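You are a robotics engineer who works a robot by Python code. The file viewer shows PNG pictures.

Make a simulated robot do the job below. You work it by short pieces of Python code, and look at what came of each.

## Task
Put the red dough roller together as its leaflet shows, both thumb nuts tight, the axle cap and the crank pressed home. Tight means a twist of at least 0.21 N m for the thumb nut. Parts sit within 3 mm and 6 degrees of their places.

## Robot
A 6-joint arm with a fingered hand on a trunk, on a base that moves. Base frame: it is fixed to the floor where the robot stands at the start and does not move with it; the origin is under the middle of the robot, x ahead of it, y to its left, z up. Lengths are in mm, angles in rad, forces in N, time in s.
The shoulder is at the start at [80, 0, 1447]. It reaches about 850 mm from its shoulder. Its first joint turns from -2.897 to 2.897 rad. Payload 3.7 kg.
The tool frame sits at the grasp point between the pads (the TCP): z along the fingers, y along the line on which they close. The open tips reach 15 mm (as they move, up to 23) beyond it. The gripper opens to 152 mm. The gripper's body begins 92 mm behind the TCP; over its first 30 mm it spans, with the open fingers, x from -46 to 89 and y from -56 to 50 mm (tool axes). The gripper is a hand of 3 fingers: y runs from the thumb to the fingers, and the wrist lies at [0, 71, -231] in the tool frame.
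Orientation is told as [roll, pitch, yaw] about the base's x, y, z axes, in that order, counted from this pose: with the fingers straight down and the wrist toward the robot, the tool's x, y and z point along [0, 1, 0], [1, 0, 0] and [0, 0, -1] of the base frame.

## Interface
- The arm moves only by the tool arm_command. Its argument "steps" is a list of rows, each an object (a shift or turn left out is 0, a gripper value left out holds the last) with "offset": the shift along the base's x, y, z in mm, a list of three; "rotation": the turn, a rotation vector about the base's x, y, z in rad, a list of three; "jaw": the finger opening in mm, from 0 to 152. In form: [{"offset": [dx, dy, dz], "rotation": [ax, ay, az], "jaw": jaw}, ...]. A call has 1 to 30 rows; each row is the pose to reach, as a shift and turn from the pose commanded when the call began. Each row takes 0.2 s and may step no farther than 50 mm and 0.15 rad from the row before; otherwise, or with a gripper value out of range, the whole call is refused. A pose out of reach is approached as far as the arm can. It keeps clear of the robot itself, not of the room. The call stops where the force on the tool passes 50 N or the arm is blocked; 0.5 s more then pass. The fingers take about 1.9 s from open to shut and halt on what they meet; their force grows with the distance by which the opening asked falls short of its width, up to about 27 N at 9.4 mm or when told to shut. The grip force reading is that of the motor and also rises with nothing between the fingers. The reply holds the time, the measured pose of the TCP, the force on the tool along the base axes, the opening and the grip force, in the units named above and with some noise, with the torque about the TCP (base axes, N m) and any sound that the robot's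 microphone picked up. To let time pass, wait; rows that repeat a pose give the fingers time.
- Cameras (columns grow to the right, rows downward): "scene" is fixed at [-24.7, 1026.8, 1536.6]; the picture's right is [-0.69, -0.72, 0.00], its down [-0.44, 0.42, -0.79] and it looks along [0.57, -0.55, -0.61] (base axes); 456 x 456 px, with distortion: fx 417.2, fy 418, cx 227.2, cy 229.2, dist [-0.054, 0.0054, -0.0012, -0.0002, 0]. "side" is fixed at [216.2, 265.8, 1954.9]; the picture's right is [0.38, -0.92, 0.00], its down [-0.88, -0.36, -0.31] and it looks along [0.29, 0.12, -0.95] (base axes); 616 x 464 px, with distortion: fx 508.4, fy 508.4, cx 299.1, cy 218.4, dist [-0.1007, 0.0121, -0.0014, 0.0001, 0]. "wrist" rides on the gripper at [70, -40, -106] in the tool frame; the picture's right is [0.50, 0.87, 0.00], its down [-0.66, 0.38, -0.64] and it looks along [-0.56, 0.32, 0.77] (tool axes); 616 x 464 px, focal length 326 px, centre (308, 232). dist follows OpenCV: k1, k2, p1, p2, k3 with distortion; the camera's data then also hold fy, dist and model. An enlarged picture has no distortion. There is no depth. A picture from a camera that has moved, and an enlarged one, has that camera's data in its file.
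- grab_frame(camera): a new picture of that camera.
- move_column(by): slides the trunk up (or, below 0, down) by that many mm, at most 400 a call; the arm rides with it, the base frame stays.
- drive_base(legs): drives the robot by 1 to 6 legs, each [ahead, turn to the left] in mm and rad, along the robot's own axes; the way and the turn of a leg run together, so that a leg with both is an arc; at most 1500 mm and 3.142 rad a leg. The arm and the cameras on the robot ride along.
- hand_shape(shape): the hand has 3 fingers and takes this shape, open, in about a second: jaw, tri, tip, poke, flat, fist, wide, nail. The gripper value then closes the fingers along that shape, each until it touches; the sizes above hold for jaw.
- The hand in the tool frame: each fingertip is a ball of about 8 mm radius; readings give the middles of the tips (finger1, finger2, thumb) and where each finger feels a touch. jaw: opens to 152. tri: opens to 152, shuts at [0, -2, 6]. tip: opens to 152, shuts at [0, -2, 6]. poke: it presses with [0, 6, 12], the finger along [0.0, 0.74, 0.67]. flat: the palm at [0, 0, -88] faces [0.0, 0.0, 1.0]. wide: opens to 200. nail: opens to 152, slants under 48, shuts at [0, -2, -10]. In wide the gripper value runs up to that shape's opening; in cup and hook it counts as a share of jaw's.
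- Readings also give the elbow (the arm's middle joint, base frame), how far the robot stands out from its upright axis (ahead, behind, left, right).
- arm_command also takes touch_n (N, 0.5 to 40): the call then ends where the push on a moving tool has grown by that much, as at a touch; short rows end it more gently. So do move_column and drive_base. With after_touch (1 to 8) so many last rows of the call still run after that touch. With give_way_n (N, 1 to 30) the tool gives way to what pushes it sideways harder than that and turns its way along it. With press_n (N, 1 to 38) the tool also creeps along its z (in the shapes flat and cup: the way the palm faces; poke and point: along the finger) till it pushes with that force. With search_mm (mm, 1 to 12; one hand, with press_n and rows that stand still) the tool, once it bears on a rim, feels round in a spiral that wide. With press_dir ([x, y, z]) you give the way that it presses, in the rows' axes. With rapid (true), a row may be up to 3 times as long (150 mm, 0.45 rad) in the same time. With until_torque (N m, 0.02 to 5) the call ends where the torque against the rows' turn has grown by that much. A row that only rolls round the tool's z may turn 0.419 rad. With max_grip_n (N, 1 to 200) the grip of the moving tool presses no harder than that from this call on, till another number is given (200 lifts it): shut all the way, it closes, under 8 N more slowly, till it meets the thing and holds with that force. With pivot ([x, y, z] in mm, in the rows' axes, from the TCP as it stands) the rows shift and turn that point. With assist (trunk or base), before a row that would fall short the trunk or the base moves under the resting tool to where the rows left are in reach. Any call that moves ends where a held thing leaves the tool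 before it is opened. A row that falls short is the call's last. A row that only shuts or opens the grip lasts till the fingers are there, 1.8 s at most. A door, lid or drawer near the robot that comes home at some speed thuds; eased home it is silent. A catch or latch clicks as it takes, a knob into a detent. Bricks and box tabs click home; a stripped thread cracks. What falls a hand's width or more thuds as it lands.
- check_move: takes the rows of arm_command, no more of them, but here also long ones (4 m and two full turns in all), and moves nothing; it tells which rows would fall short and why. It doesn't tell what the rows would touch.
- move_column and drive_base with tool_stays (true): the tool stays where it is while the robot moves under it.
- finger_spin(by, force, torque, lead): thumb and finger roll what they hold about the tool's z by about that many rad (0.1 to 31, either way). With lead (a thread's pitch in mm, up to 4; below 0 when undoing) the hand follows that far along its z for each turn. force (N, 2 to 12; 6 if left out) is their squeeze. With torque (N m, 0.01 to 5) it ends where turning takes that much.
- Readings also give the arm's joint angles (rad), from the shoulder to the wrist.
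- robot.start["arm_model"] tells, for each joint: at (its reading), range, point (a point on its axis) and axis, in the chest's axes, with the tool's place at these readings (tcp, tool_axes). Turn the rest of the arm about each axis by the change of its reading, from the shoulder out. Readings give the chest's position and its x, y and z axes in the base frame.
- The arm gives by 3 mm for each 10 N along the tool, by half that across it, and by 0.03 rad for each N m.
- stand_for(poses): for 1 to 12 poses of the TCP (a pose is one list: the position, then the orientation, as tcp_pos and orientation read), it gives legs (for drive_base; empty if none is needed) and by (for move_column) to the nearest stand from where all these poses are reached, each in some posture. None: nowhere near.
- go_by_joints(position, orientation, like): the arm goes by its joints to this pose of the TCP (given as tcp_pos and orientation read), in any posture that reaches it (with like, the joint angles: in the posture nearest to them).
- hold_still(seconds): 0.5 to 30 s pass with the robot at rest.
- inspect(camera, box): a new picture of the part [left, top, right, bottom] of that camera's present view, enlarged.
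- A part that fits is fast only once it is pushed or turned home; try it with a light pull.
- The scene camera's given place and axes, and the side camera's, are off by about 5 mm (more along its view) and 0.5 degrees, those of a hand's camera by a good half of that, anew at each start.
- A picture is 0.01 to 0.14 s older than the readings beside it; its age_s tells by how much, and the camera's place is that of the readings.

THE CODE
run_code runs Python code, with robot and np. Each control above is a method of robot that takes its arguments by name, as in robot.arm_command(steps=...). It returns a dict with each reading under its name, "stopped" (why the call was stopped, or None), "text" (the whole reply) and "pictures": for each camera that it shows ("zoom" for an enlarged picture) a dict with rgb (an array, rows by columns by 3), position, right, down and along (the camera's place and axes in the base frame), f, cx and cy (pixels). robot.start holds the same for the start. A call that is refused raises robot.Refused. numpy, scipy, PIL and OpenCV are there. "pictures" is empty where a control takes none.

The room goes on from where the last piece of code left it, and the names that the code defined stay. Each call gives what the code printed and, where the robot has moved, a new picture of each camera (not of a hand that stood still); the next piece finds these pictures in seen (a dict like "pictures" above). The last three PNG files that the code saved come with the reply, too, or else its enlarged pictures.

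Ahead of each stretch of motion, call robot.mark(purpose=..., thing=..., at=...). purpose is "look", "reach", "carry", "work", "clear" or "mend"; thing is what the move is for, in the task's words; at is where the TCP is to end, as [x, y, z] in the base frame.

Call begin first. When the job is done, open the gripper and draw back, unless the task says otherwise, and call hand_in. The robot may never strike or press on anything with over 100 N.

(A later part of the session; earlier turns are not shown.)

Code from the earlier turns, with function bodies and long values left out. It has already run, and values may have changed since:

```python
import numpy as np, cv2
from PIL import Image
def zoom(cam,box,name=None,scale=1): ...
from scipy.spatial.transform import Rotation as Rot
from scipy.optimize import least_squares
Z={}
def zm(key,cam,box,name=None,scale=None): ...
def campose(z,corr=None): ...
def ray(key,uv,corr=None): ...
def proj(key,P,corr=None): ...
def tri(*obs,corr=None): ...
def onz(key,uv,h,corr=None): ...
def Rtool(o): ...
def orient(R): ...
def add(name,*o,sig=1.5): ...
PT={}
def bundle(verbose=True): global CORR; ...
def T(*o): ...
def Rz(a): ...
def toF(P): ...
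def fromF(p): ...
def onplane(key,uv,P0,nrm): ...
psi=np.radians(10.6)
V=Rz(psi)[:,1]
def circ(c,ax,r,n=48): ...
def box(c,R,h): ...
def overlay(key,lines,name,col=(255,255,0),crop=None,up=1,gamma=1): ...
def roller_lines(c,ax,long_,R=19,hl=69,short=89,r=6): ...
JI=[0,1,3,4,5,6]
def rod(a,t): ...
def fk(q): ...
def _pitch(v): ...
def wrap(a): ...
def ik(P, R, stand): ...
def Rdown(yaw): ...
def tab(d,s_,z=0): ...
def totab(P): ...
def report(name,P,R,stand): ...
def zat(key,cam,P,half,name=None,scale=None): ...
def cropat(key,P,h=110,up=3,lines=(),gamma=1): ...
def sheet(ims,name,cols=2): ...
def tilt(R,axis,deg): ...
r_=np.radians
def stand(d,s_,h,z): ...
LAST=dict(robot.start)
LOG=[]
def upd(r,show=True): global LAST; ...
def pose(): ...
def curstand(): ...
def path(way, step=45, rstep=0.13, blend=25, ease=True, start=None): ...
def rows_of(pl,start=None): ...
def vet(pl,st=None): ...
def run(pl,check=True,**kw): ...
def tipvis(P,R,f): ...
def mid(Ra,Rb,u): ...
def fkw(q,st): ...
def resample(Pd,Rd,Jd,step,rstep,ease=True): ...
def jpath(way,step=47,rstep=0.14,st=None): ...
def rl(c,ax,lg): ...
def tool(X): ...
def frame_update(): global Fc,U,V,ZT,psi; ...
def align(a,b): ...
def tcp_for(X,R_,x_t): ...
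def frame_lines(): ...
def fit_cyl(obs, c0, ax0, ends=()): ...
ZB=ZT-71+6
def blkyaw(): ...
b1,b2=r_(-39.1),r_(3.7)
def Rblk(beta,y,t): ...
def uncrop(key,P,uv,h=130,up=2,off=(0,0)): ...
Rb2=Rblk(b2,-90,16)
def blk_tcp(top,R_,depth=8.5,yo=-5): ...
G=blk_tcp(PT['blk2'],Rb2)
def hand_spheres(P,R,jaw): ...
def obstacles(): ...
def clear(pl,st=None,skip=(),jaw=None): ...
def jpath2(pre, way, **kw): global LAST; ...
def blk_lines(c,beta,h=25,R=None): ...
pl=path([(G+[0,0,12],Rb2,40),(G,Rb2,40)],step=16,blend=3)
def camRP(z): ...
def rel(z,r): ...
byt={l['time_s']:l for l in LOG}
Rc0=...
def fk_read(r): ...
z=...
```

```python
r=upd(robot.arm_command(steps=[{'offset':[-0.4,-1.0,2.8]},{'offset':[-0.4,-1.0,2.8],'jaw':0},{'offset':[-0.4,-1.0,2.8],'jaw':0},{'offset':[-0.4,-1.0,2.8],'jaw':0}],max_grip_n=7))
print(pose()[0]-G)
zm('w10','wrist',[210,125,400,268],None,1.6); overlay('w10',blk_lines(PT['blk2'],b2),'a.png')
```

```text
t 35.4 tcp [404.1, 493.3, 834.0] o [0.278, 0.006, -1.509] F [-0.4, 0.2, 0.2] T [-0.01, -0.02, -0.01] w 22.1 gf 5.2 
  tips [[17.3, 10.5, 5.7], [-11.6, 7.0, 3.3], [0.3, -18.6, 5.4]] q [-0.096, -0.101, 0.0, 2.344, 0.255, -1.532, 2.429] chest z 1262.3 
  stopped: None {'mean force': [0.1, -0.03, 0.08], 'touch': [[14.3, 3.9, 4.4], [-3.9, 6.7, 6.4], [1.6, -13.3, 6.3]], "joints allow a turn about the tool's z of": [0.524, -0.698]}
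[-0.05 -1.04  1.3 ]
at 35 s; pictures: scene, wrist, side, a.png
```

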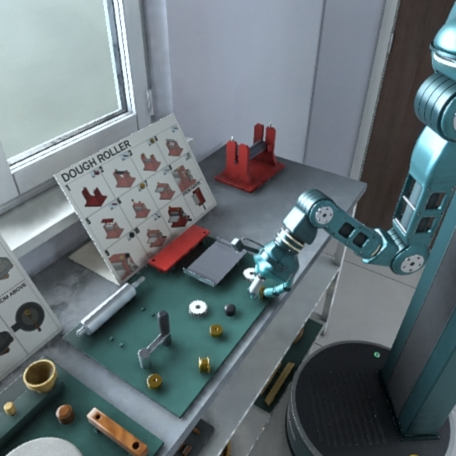

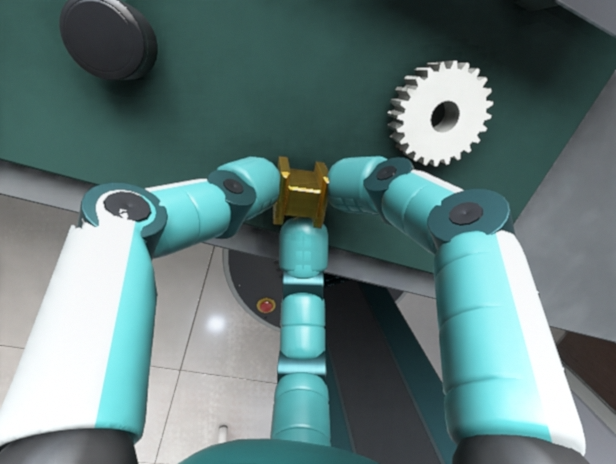

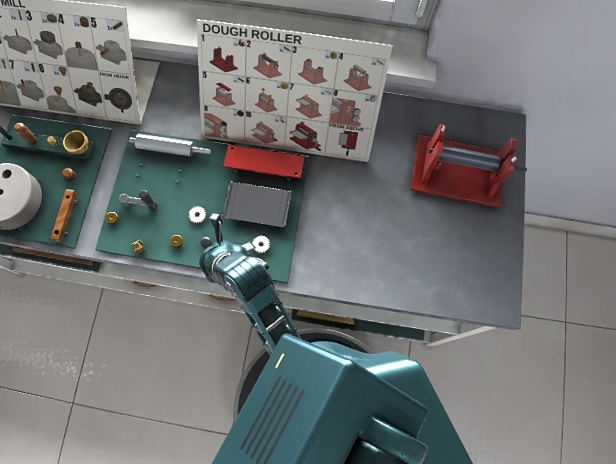

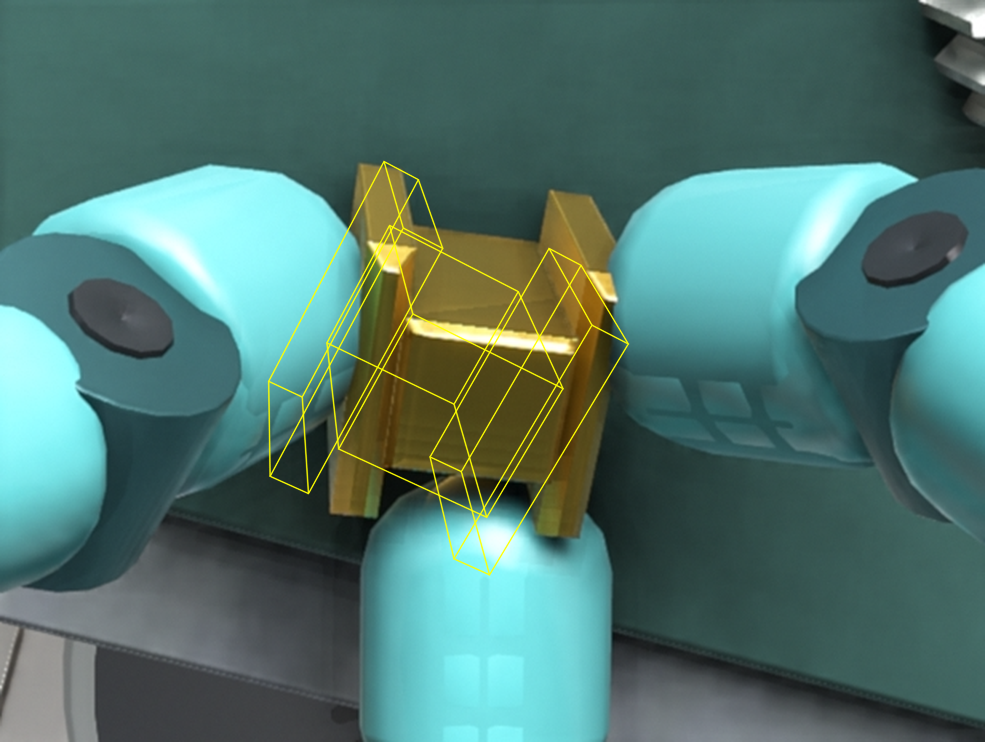

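```python
def fit_pose(corr_,c0,R0_,free=(1,1,1,1,1,1),prior=None,show=True):
    # corr_: (key,uv,model point); returns centre and rotation
    free=np.array(free,bool)
    def un(x):
        y=np.zeros(6); y[free]=x; return c0+y[:3],Rot.from_rotvec(y[3:]).as_matrix()@R0_,y
    def res(x):
        c,R,y=un(x); r=[]
        for k,uv,m in corr_:
            p,d=ray(k,uv); r+=list(np.cross(c+R@np.array(m,float)-p,d))
        return np.r_[r,y/np.array(prior or [30,30,30,1,1,1])*.3]
    sol=least_squares(res,np.zeros(free.sum())); 
    if show: print('res mm',np.linalg.norm(sol.fun[:-6].reshape(-1,3),axis=1).round(2))
    return un(sol.x)[:2]
cor=[('w10',(359,164),(11,9.8,-23.2)),('w10',(551,191),(11,-6.5,-23.2)),('w10',(589,195),(11,-9.8,-23.2)),('w10',(369,243),(11,9.8,-1.8)),('w10',(416,247),(11,6.5,-1.8)),
     ('w10',(329,513),(-11,9.8,-1.8)),('w10',(581,536),(-11,-9.8,-1.8)),('w10',(410,319),(6,6.5,-.8)),('w10',(577,340),(6,-6.5,-.8))]
cb,Rb=fit_pose(cor,PT['blk2'],Rz(b2+r_(25)),prior=[30,30,.7,.03,.03,1])
print(cb,np.degrees(Rot.from_matrix(Rb).as_euler('xyz')))
overlay('w10',blk_lines(cb,0,R=Rb),'a.png')
zat('c10','scene',cb,22); overlay('c10',blk_lines(cb,0,R=Rb),'b.png')
P,R=pose(); print([Rb.T@(P+R@np.array(f)-cb) for f in LAST['fingertips']])
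```

```text
res mm [0.15 0.08 0.16 0.13 0.1  0.44 0.31 0.25 0.15]
[407.53 498.07 836.46] [-0.82 -2.08 23.88]
[array([  8.23, -19.09,  -3.84]), array([-17.41,  -5.83,  -8.32]), array([ 2.8 , 13.98, -7.37])]
at 35 s; pictures: a.png, b.png
```

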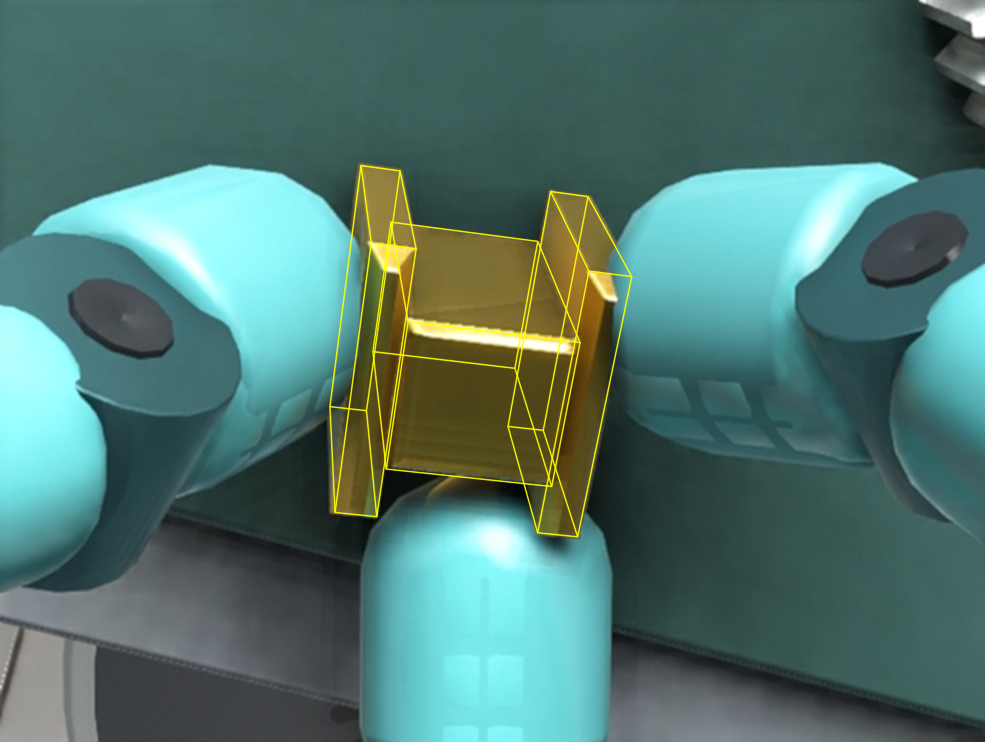

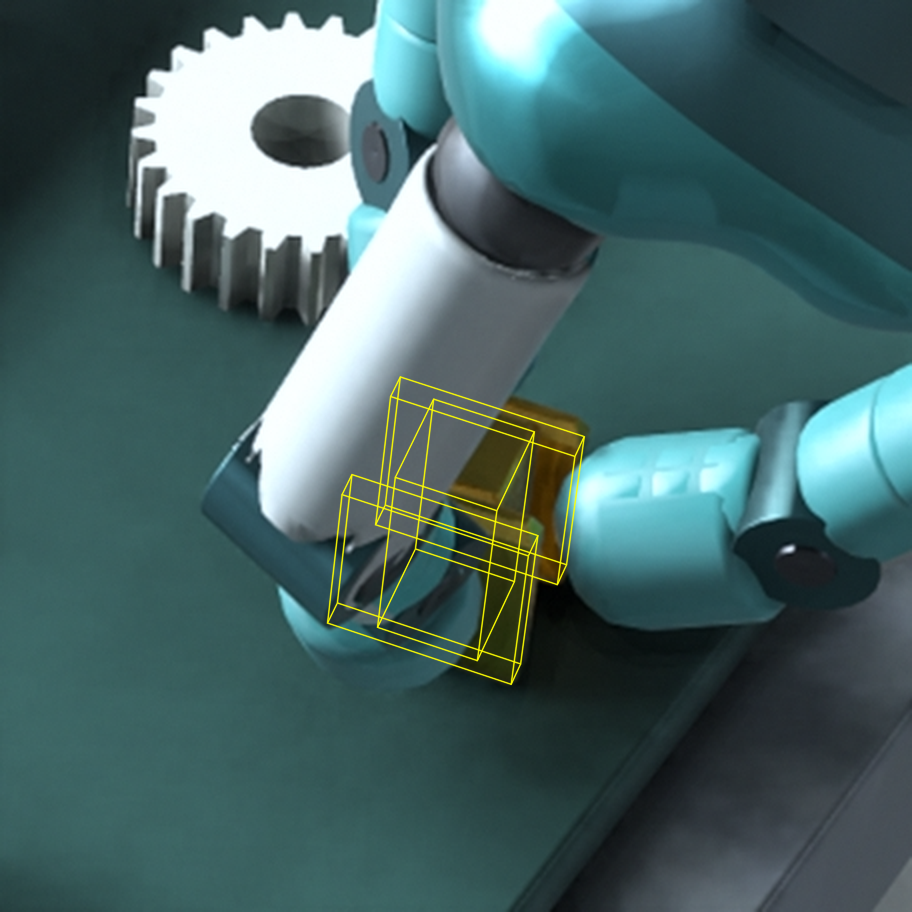

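```python
P,R=pose(); cb_t=tool(cb); Rb_t=R.T@Rb
Rp=Rz(psi)@Rb_t.T
Hs=tcp_for(fromF([0,81,ZT+25+14]),Rp,cb_t); E=tcp_for(fromF([0,81,ZT+25-7]),Rp,cb_t)
report('hover',Hs,Rp,curstand());report('end',E,Rp,curstand())
pre=[(P+[0,0,8],R,None),(P+[0,0,28],R,None)]
pl=jpath2(pre,[(tab(165,200,925),tilt(Rdown(r_(-112)),[.2,-1,0],22)),(Hs+Rz(psi)@[-60,25,14],Rp),(Hs,Rp)],step=45)
vet(pl); clear(pl); print(np.array([toF(p) for p,_,_ in pl]).round().T)
robot.mark(purpose='carry',thing='brass block',at=E.round().tolist())
r=run(pl)
```

```text
hover D=547 ('q', array([ 1.08,  0.99,  1.14,  0.76, -1.85,  1.74]), 'm 0.16', 'el', array([  63.,   43., 1104.])) flip m -0.89
end D=549 ('q', array([ 1.08,  0.96,  1.12,  0.75, -1.82,  1.7 ]), 'm 0.19', 'el', array([  58.,   45., 1094.])) flip m -0.86
rows 16 Dmax 547 joint margin -0.03 max dq 0.28 lowest elbow [-204.  184.  919.]
clear {'table': (6, 0, 19), 'plateL': (18, 15, 19), 'studL': (14, 15, 29), 'tray': (28, 4, 9)}
[[-339. -339. -325. -297. -271. -247. -226. -207. -184. -158. -134. -111.  -89.  -61.  -22.   -5.]
 [ 472.  472.  457.  425.  393.  359.  326.  293.  260.  228.  195.  161.  128.  101.   86.   78.]
 [ 842.  862.  863.  869.  879.  891.  906.  924.  939.  949.  959.  972.  988. 1003.  998.  989.]]
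would fall short: row 14 (row 14: joint 5 at its end (1 is at the shoulder); short by 31.0 mm and 0.087 rad; another posture of the arm reaches the last pose; with assist the robot looks for a place from which the rows are in reach)
fingertips at the last pose, as now bent (base frame): [[822.0, 157.0, 988.0], [795.0, 164.0, 983.0], [810.0, 188.0, 984.0]]
Traceback (most recent call last):
  File "code48", line 10, in <module>
    r=run(pl)
  File "code17", line 56, in run
    if 'would fall short' in t: print(t); raise RuntimeError('short')
                                          ^^^^^^^^^^^^^^^^^^^^^^^^^^^
RuntimeError: short
at 35 s; pictures: scene, wrist, side
```

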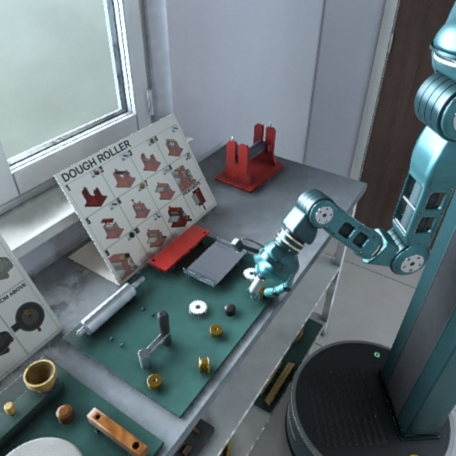

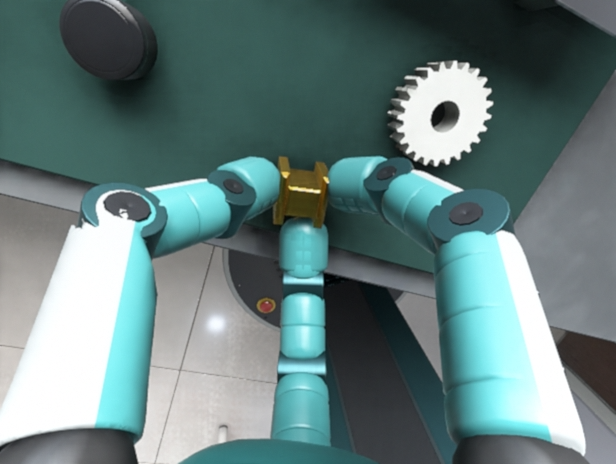

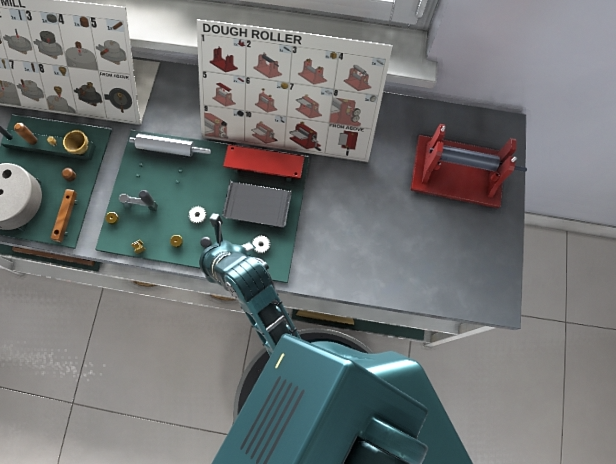

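```python
pre=[(P+[0,0,8],R,None),(P+[0,0,30],R,None)]
pl=jpath2(pre,[(tab(165,200,930),tilt(Rdown(r_(-115)),[.2,-1,0],24)),(Hs+Rz(psi)@[-45,35,10],tilt(Rz(-.12)@Rp,-V,4)),(Hs,Rp)],step=45)
vet(pl); clear(pl); print(np.array([toF(p) for p,_,_ in pl]).round().T)
r=run(pl); print(pose()[0]-Hs)
P,R=pose(); cb=P+R@cb_t; Rb=R@Rb_t
ls=blk_lines(cb,0,R=Rb)+frame_lines()
zm('w11','wrist',[210,105,400,248],None,1.6); overlay('w11',ls,'a.png')
zat('c11','scene',cb-[0,0,25],20); overlay('c11',ls,'b.png')
zat('s11','side',cb-[0,0,25],30); overlay('s11',ls,'c.png')
```

```text
rows 16 Dmax 547 joint margin 0.09 max dq 0.30 lowest elbow [-204.  184.  919.]
clear {'table': (6, 0, 19), 'plateL': (18, 15, 19), 'studL': (14, 15, 29)}
[[-339. -339. -325. -298. -273. -250. -228. -209. -185. -158. -130. -103.  -78.  -52.  -21.   -5.]
 [ 472.  472.  457.  426.  395.  362.  328.  296.  265.  235.  205.  175.  144.  115.   88.   78.]
 [ 842.  864.  867.  875.  885.  896.  910.  927.  942.  951.  960.  970.  984.  998.  998.  989.]]
t 39.1 tcp [806.5, 170.6, 992.5] o [0.237, 0.005, -1.738] F [0.6, 0.1, -0.6] T [-0.04, 0.03, 0.02] w 22.5 gf 7.2 
  tips [[16.4, 8.2, 5.0], [-9.2, 5.2, 2.7], [0.6, -18.3, 5.1]] q [1.077, 0.993, 0.0, 1.141, 0.756, -1.855, 1.744] chest z 1262.3 
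  stopped: None {'touch': [[13.1, 3.6, 5.3], [-2.3, 7.4, 3.5], [3.0, -12.6, 5.9]], "joints allow a turn about the tool's z of": [1.222, -0.349]}
[1.15 2.56 3.86]
at 39 s; pictures: scene, wrist, side, a.png, b.png, c.png
```

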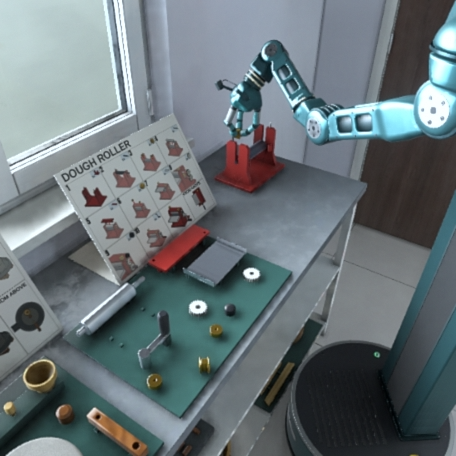

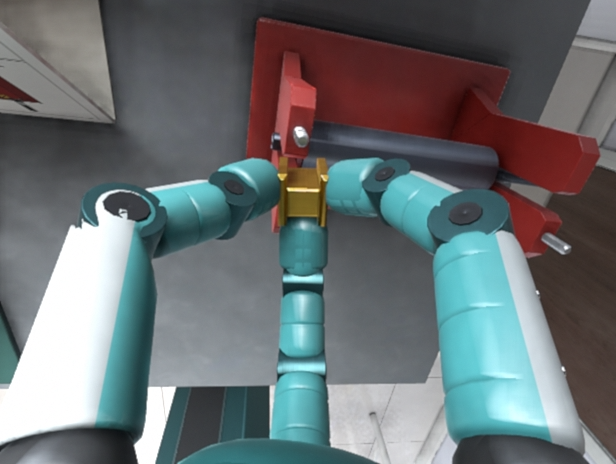

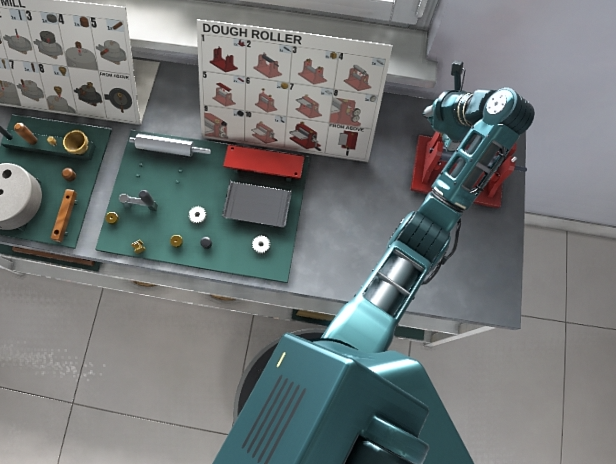

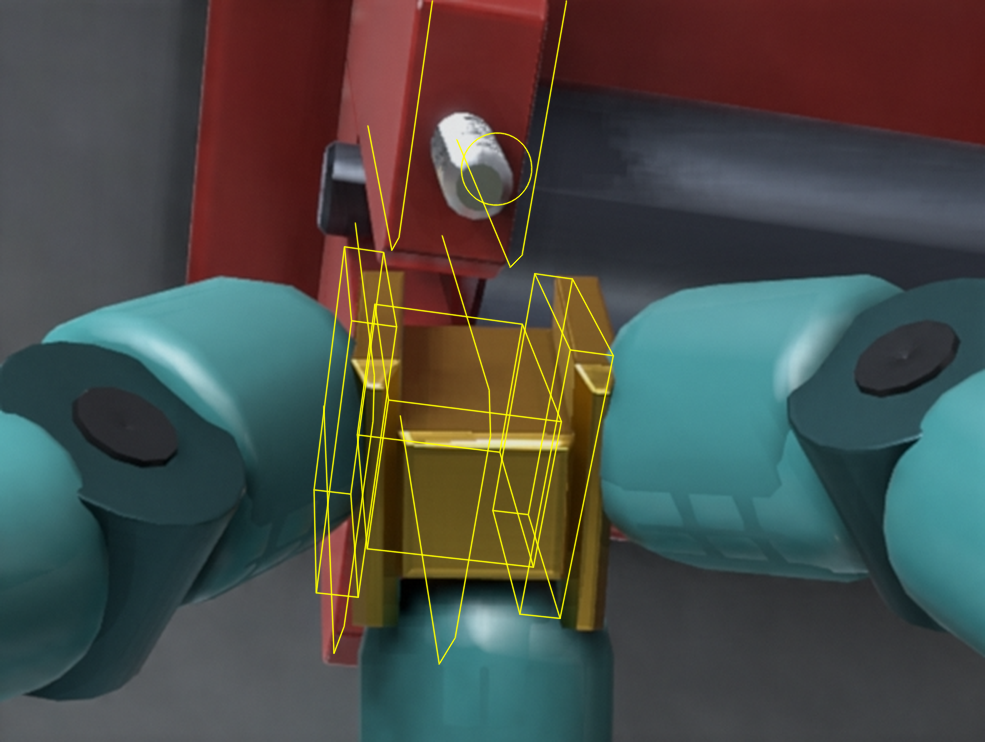

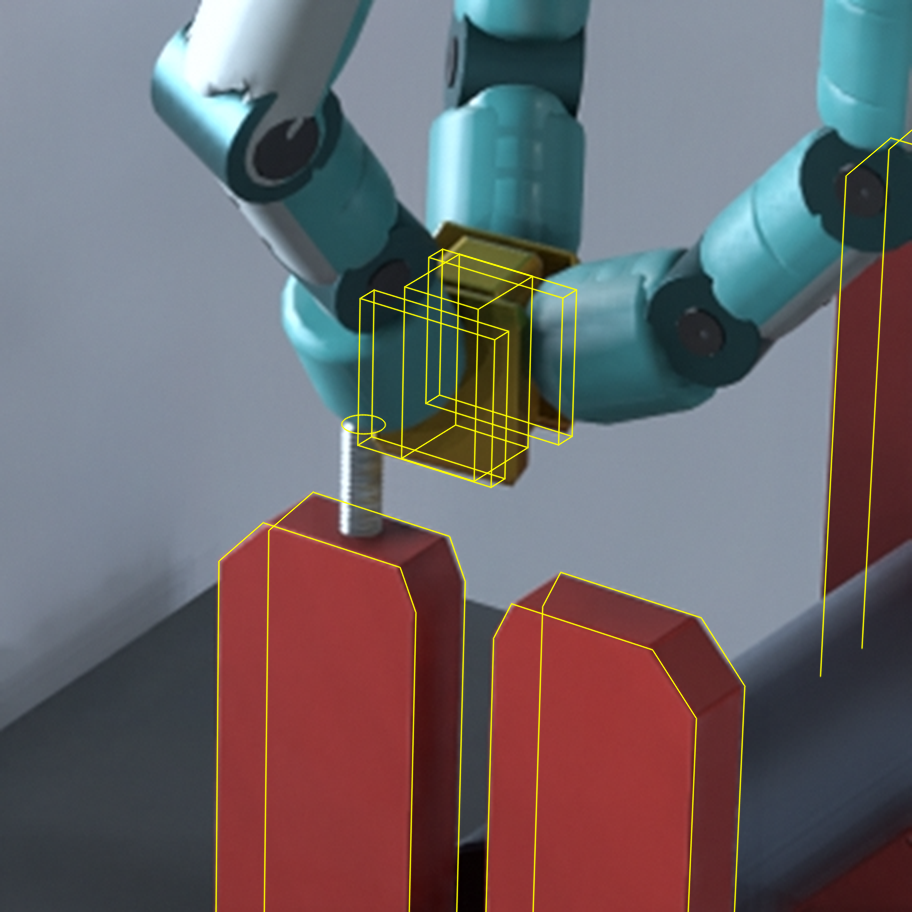

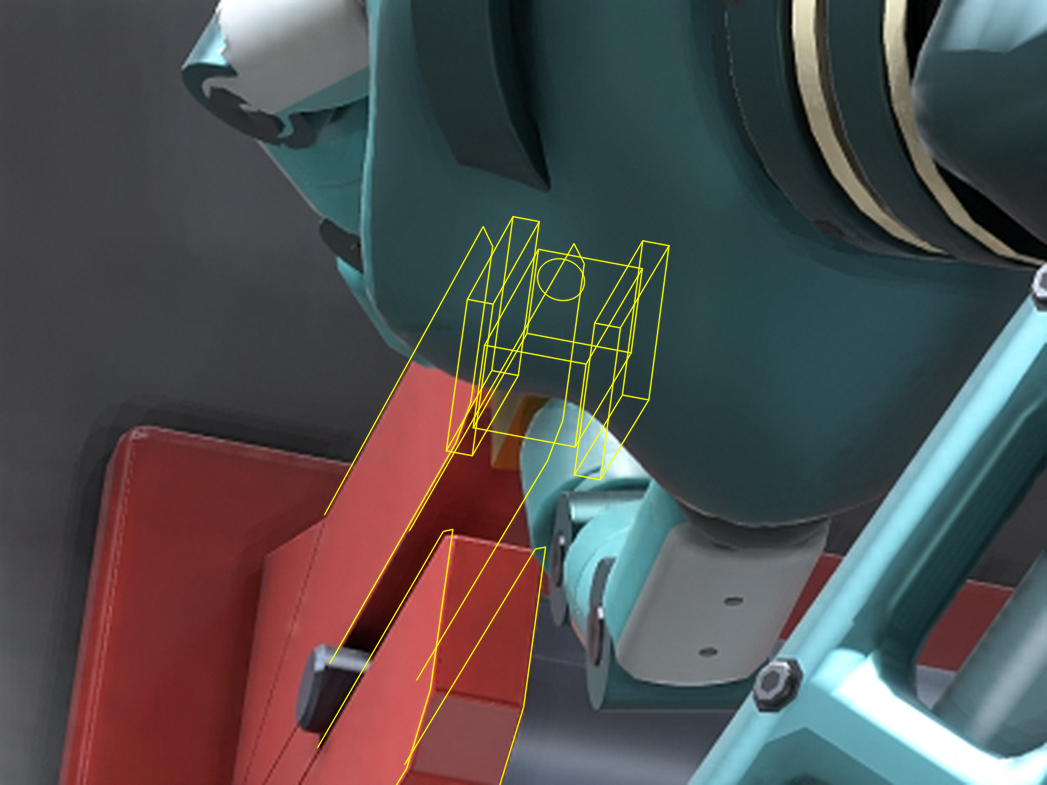

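```python
import re,json
def cmdpos():
    P,R=pose(); out=[]
    for k in range(5):
        o=k*0.2; t=robot.check_move(steps=[{'offset':[o,o,o]}])['text']
        m=re.search(r'base frame\): (\[\[.*?\]\])',t); out.append(np.array(json.loads(m.group(1))).mean(0)-o)
    return np.mean(out,0)-R@np.mean(LAST['fingertips'],0)
print('cmd',cmdpos(),'meas',pose()[0],'target',Hs,'fk',fk_read(LAST)[0])
zm('w11f','wrist',[230,0,616,291],None,2); overlay('w11f',frame_lines()+rl(fromF([0,0,ZB]),V,139),'a.png',gamma=.75)
Image.fromarray(Z['w11']['big']).save('b.png'); overlay('c11',[],'c.png',gamma=.6)
```

```text
cmd [805.31 169.49 989.46] meas [806.5 170.6 992.5] target [805.35 168.04 988.64] fk [806.11 170.5  991.65]
at 39 s; pictures: scene, wrist, side, a.png, b.png, c.png
```

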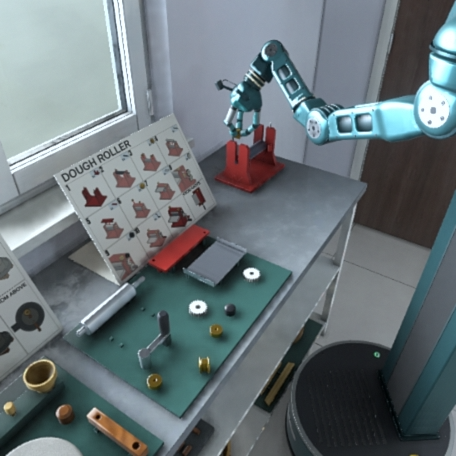

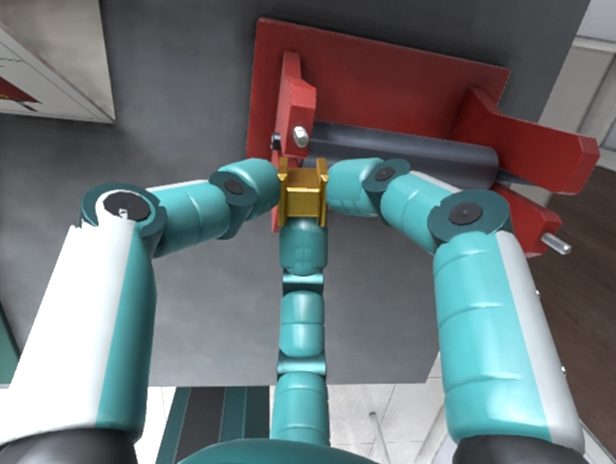

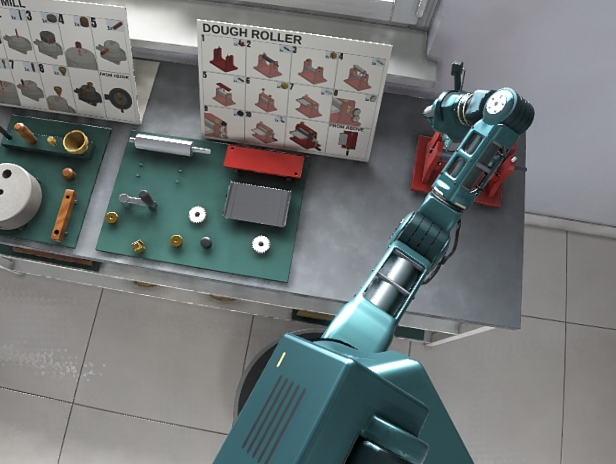

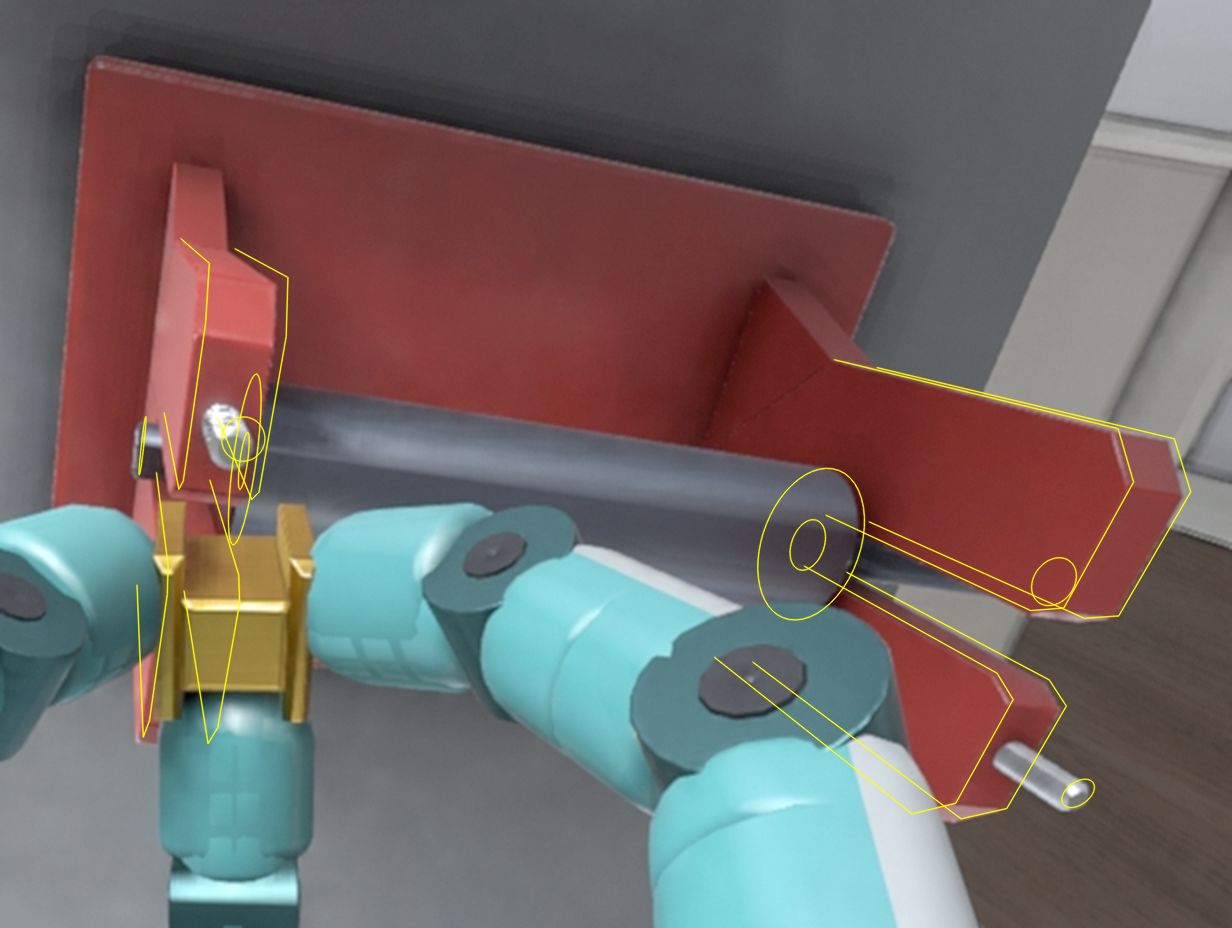

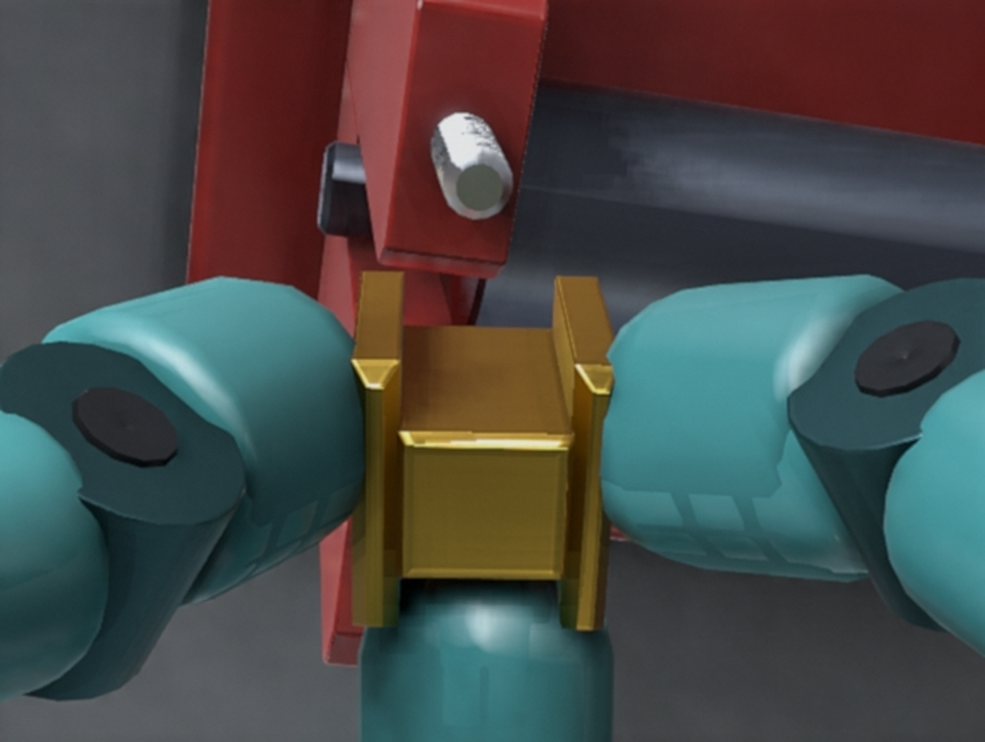

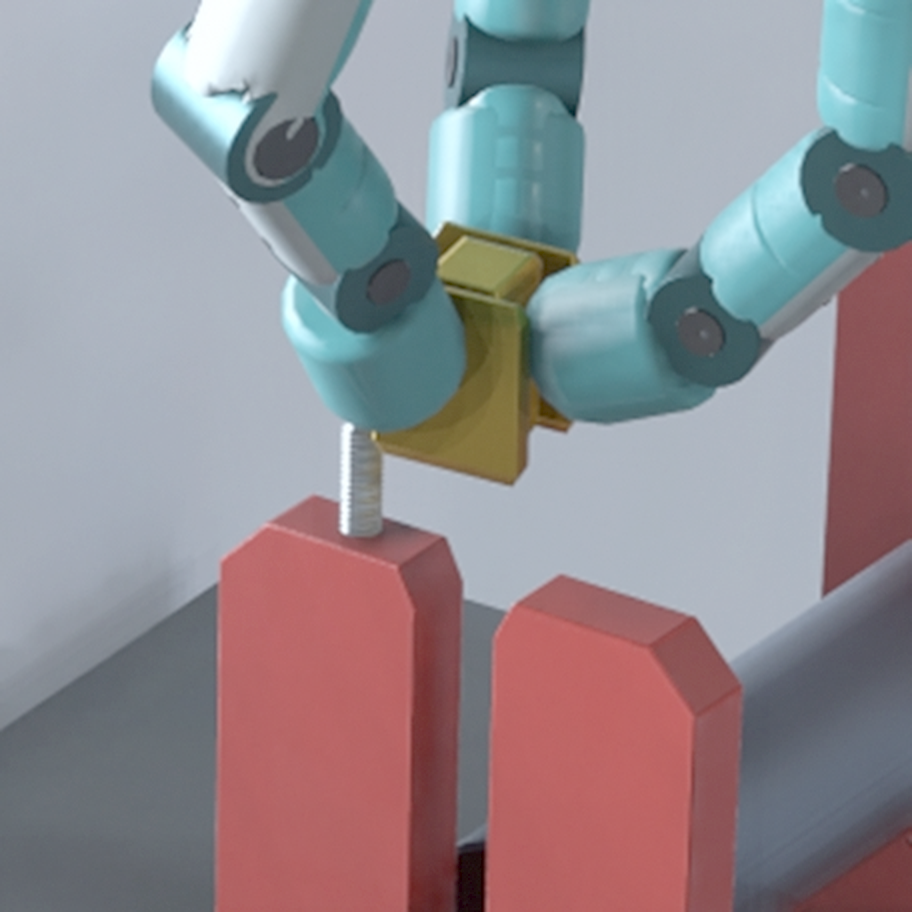

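```python
_campose=campose
PC={}
def wid(z): return tuple(np.round(z['position'],1))
def campose(z,corr=None):
    p,R=_campose(z,corr)
    if z.get('cam')=='wrist':
        pc=(corr or {}).get(wid(z)) if corr and wid(z) in corr else PC.get(wid(z))
        if pc is not None: p=p+pc[:3]; R=Rot.from_rotvec(pc[3:]).as_matrix()@R
    return p,R
def fit_cam(cor,show=True,sp=1.5,sr=0.003,sig=.25):
    # cor: (key,uv,world point); corrects the pose of that one hand picture
    w=wid(Z[cor[0][0]])
    def res(x):
        PC[w]=x; r=[]
        for k,uv,X in cor:
            p,d=ray(k,uv); r+=list(np.cross(np.array(X)-p,d)/sig)
        return np.r_[r,x[:3]/sp,x[3:]/sr]
    sol=least_squares(res,np.zeros(6),x_scale=[1,1,1,.002,.002,.002],loss='soft_l1',f_scale=2); PC[w]=sol.x
    if show: print('cam corr',sol.x[:3],sol.x[3:]*1000,'res',(np.linalg.norm(sol.fun[:-6].reshape(-1,3),axis=1)*sig).round(2))
def FZ(u,v,dz): return fromF([u,v,ZT+dz])
cor=[('w11f',(196,333),FZ(32.5,86.8,0)),('w11f',(272,343),FZ(32.5,75.2,0)),('w11f',(276,283),FZ(40,75.2,-8)),('w11',(385,250),FZ(9.3,86.8,0)),('w11',(506,263),FZ(9.3,75.2,0)),('w11',(480,188),FZ(20,81,16.5)),
('w11f',(1124,486),FZ(32.5,-75.2,0)),('w11f',(1179,493),FZ(32.5,-86.8,0)),('w11f',(1113,432),FZ(40,-75.2,-8)),('w11f',(1168,440),FZ(40,-86.8,-8)),('w11f',(1075,797),FZ(-20,-81,16.5)),
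('w11f',(174,163),FZ(55,86.8,-133)),('w11f',(221,170),FZ(55,75.2,-133)),('w11f',(766,278),FZ(55,-75.2,-133))]
fit_cam(cor)
cor=[('w11',(362,271),(11,9.8,-23.2)),('w11',(404,272),(11,6.5,-23.2)),('w11',(554,277),(11,-6.5,-23.2)),('w11',(597,278),(11,-9.8,-23.2)),('w11',(352,360),(11,9.8,-1.8)),('w11',(400,360),(11,6.5,-1.8)),('w11',(574,365),(11,-6.5,-1.8)),
     ('w11',(353,623),(-11,9.8,-1.8)),('w11',(603,629),(-11,-9.8,-1.8)),('w11',(400,431),(6,6.5,-.8)),('w11',(573,434),(6,-6.5,-.8)),
     ('c11',(514,484),(-11,9.8,-23.2)),('c11',(373,438),(11,9.8,-23.2)),('c11',(568,431),(-11,-6.5,-23.2)),('c11',(443,222),(11,-8.15,0))]
cb,Rb=fit_pose(cor,cb,Rb)
print(toF(cb)-[0,0,ZT],np.degrees(Rot.from_matrix(Rz(-psi)@Rb).as_euler('xyz')),'bottom',toF(cb-Rb[:,2]*25)-[0,0,ZT])
ls=blk_lines(cb,0,R=Rb)+frame_lines(); overlay('w11',ls,'a.png'); overlay('c11',ls,'b.png',gamma=.7); overlay('s11',ls,'c.png',gamma=.7)
```

```text
cam corr [ 2.96 -0.87 -0.78] [-2.19  9.01 -3.46] res [0.38 0.3  0.03 0.12 0.27 0.26 0.5  0.64 0.18 0.13 0.43 0.22 0.48 0.97]
res mm [0.22 0.19 0.21 0.2  0.32 0.27 0.38 0.11 0.45 0.09 0.23 0.49 0.18 0.41 1.03]
[ 1.33 80.13 42.65] [-3.38 -2.78  6.91] bottom [ 2.71 78.81 17.72]
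at 39 s; pictures: a.png, b.png, c.png
```

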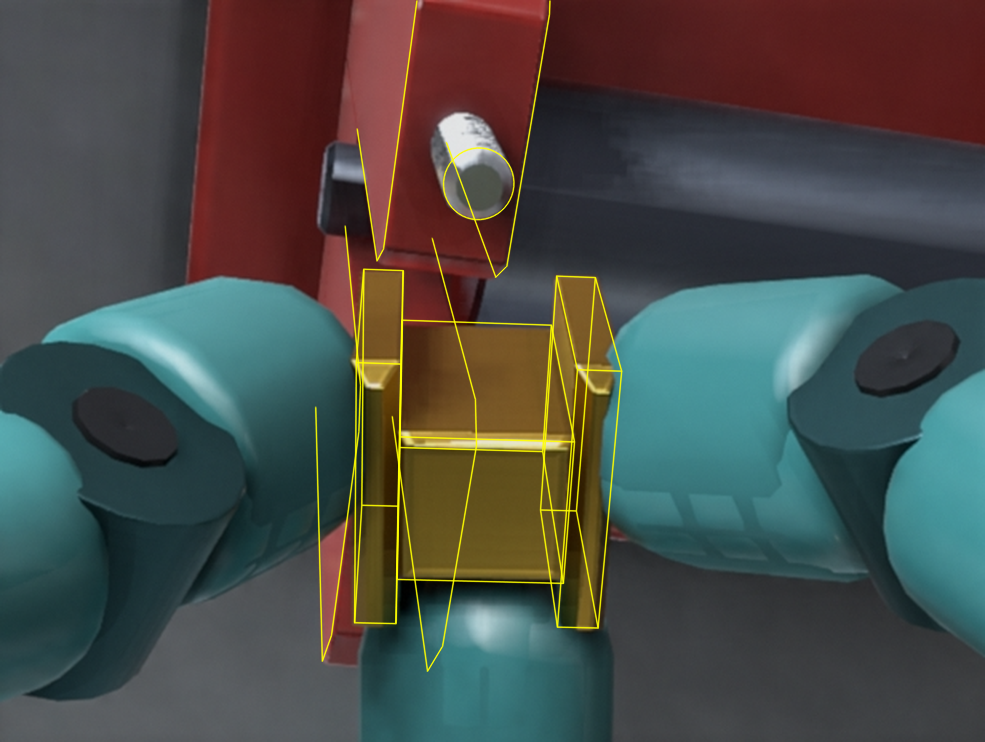

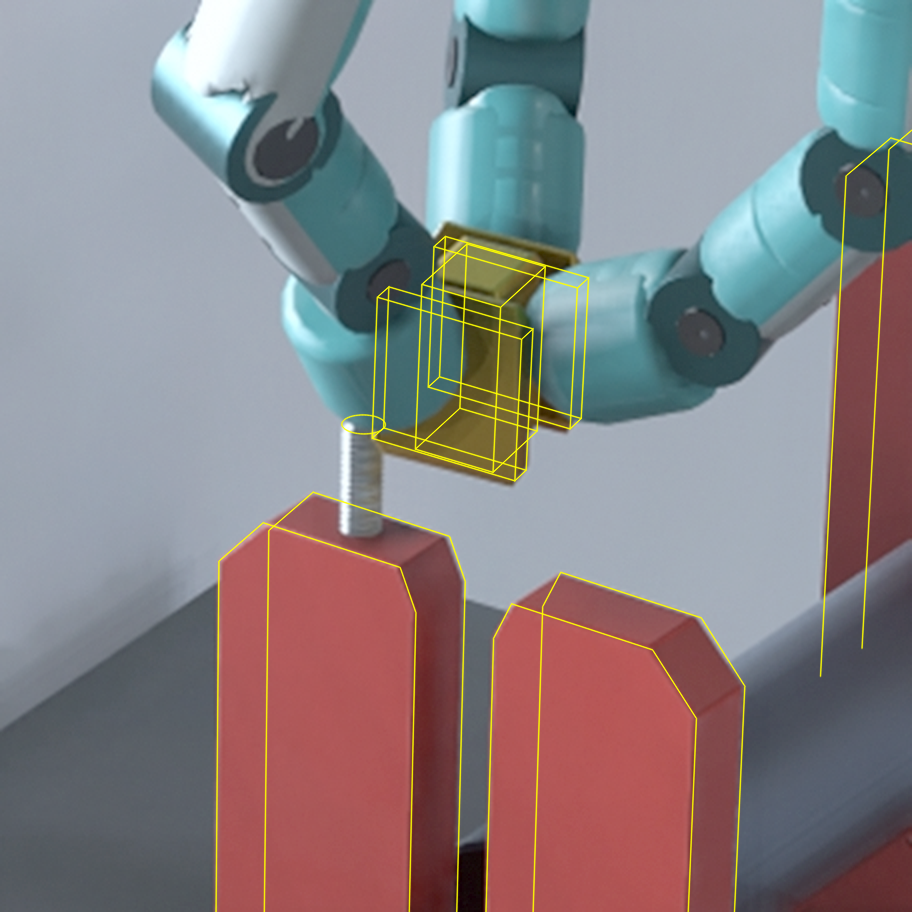

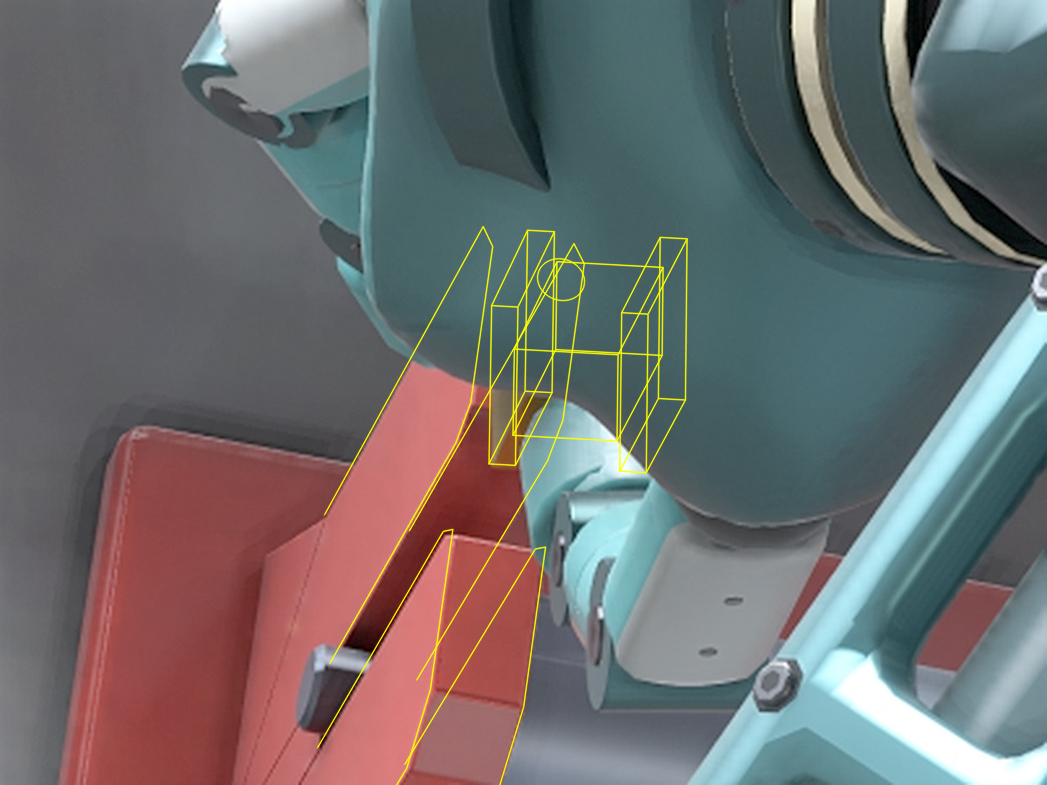

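```python
overlay('cb2',[],'a.png',crop=(306,306,606,606),up=3,gamma=.7); overlay('cb1',[],'b.png',crop=(306,306,606,606),up=3,gamma=.7); overlay('c11',[],'c.png',crop=(330,200,630,500),up=3,gamma=.6)
```

```text
at 39 s; pictures: a.png, b.png, c.png
```

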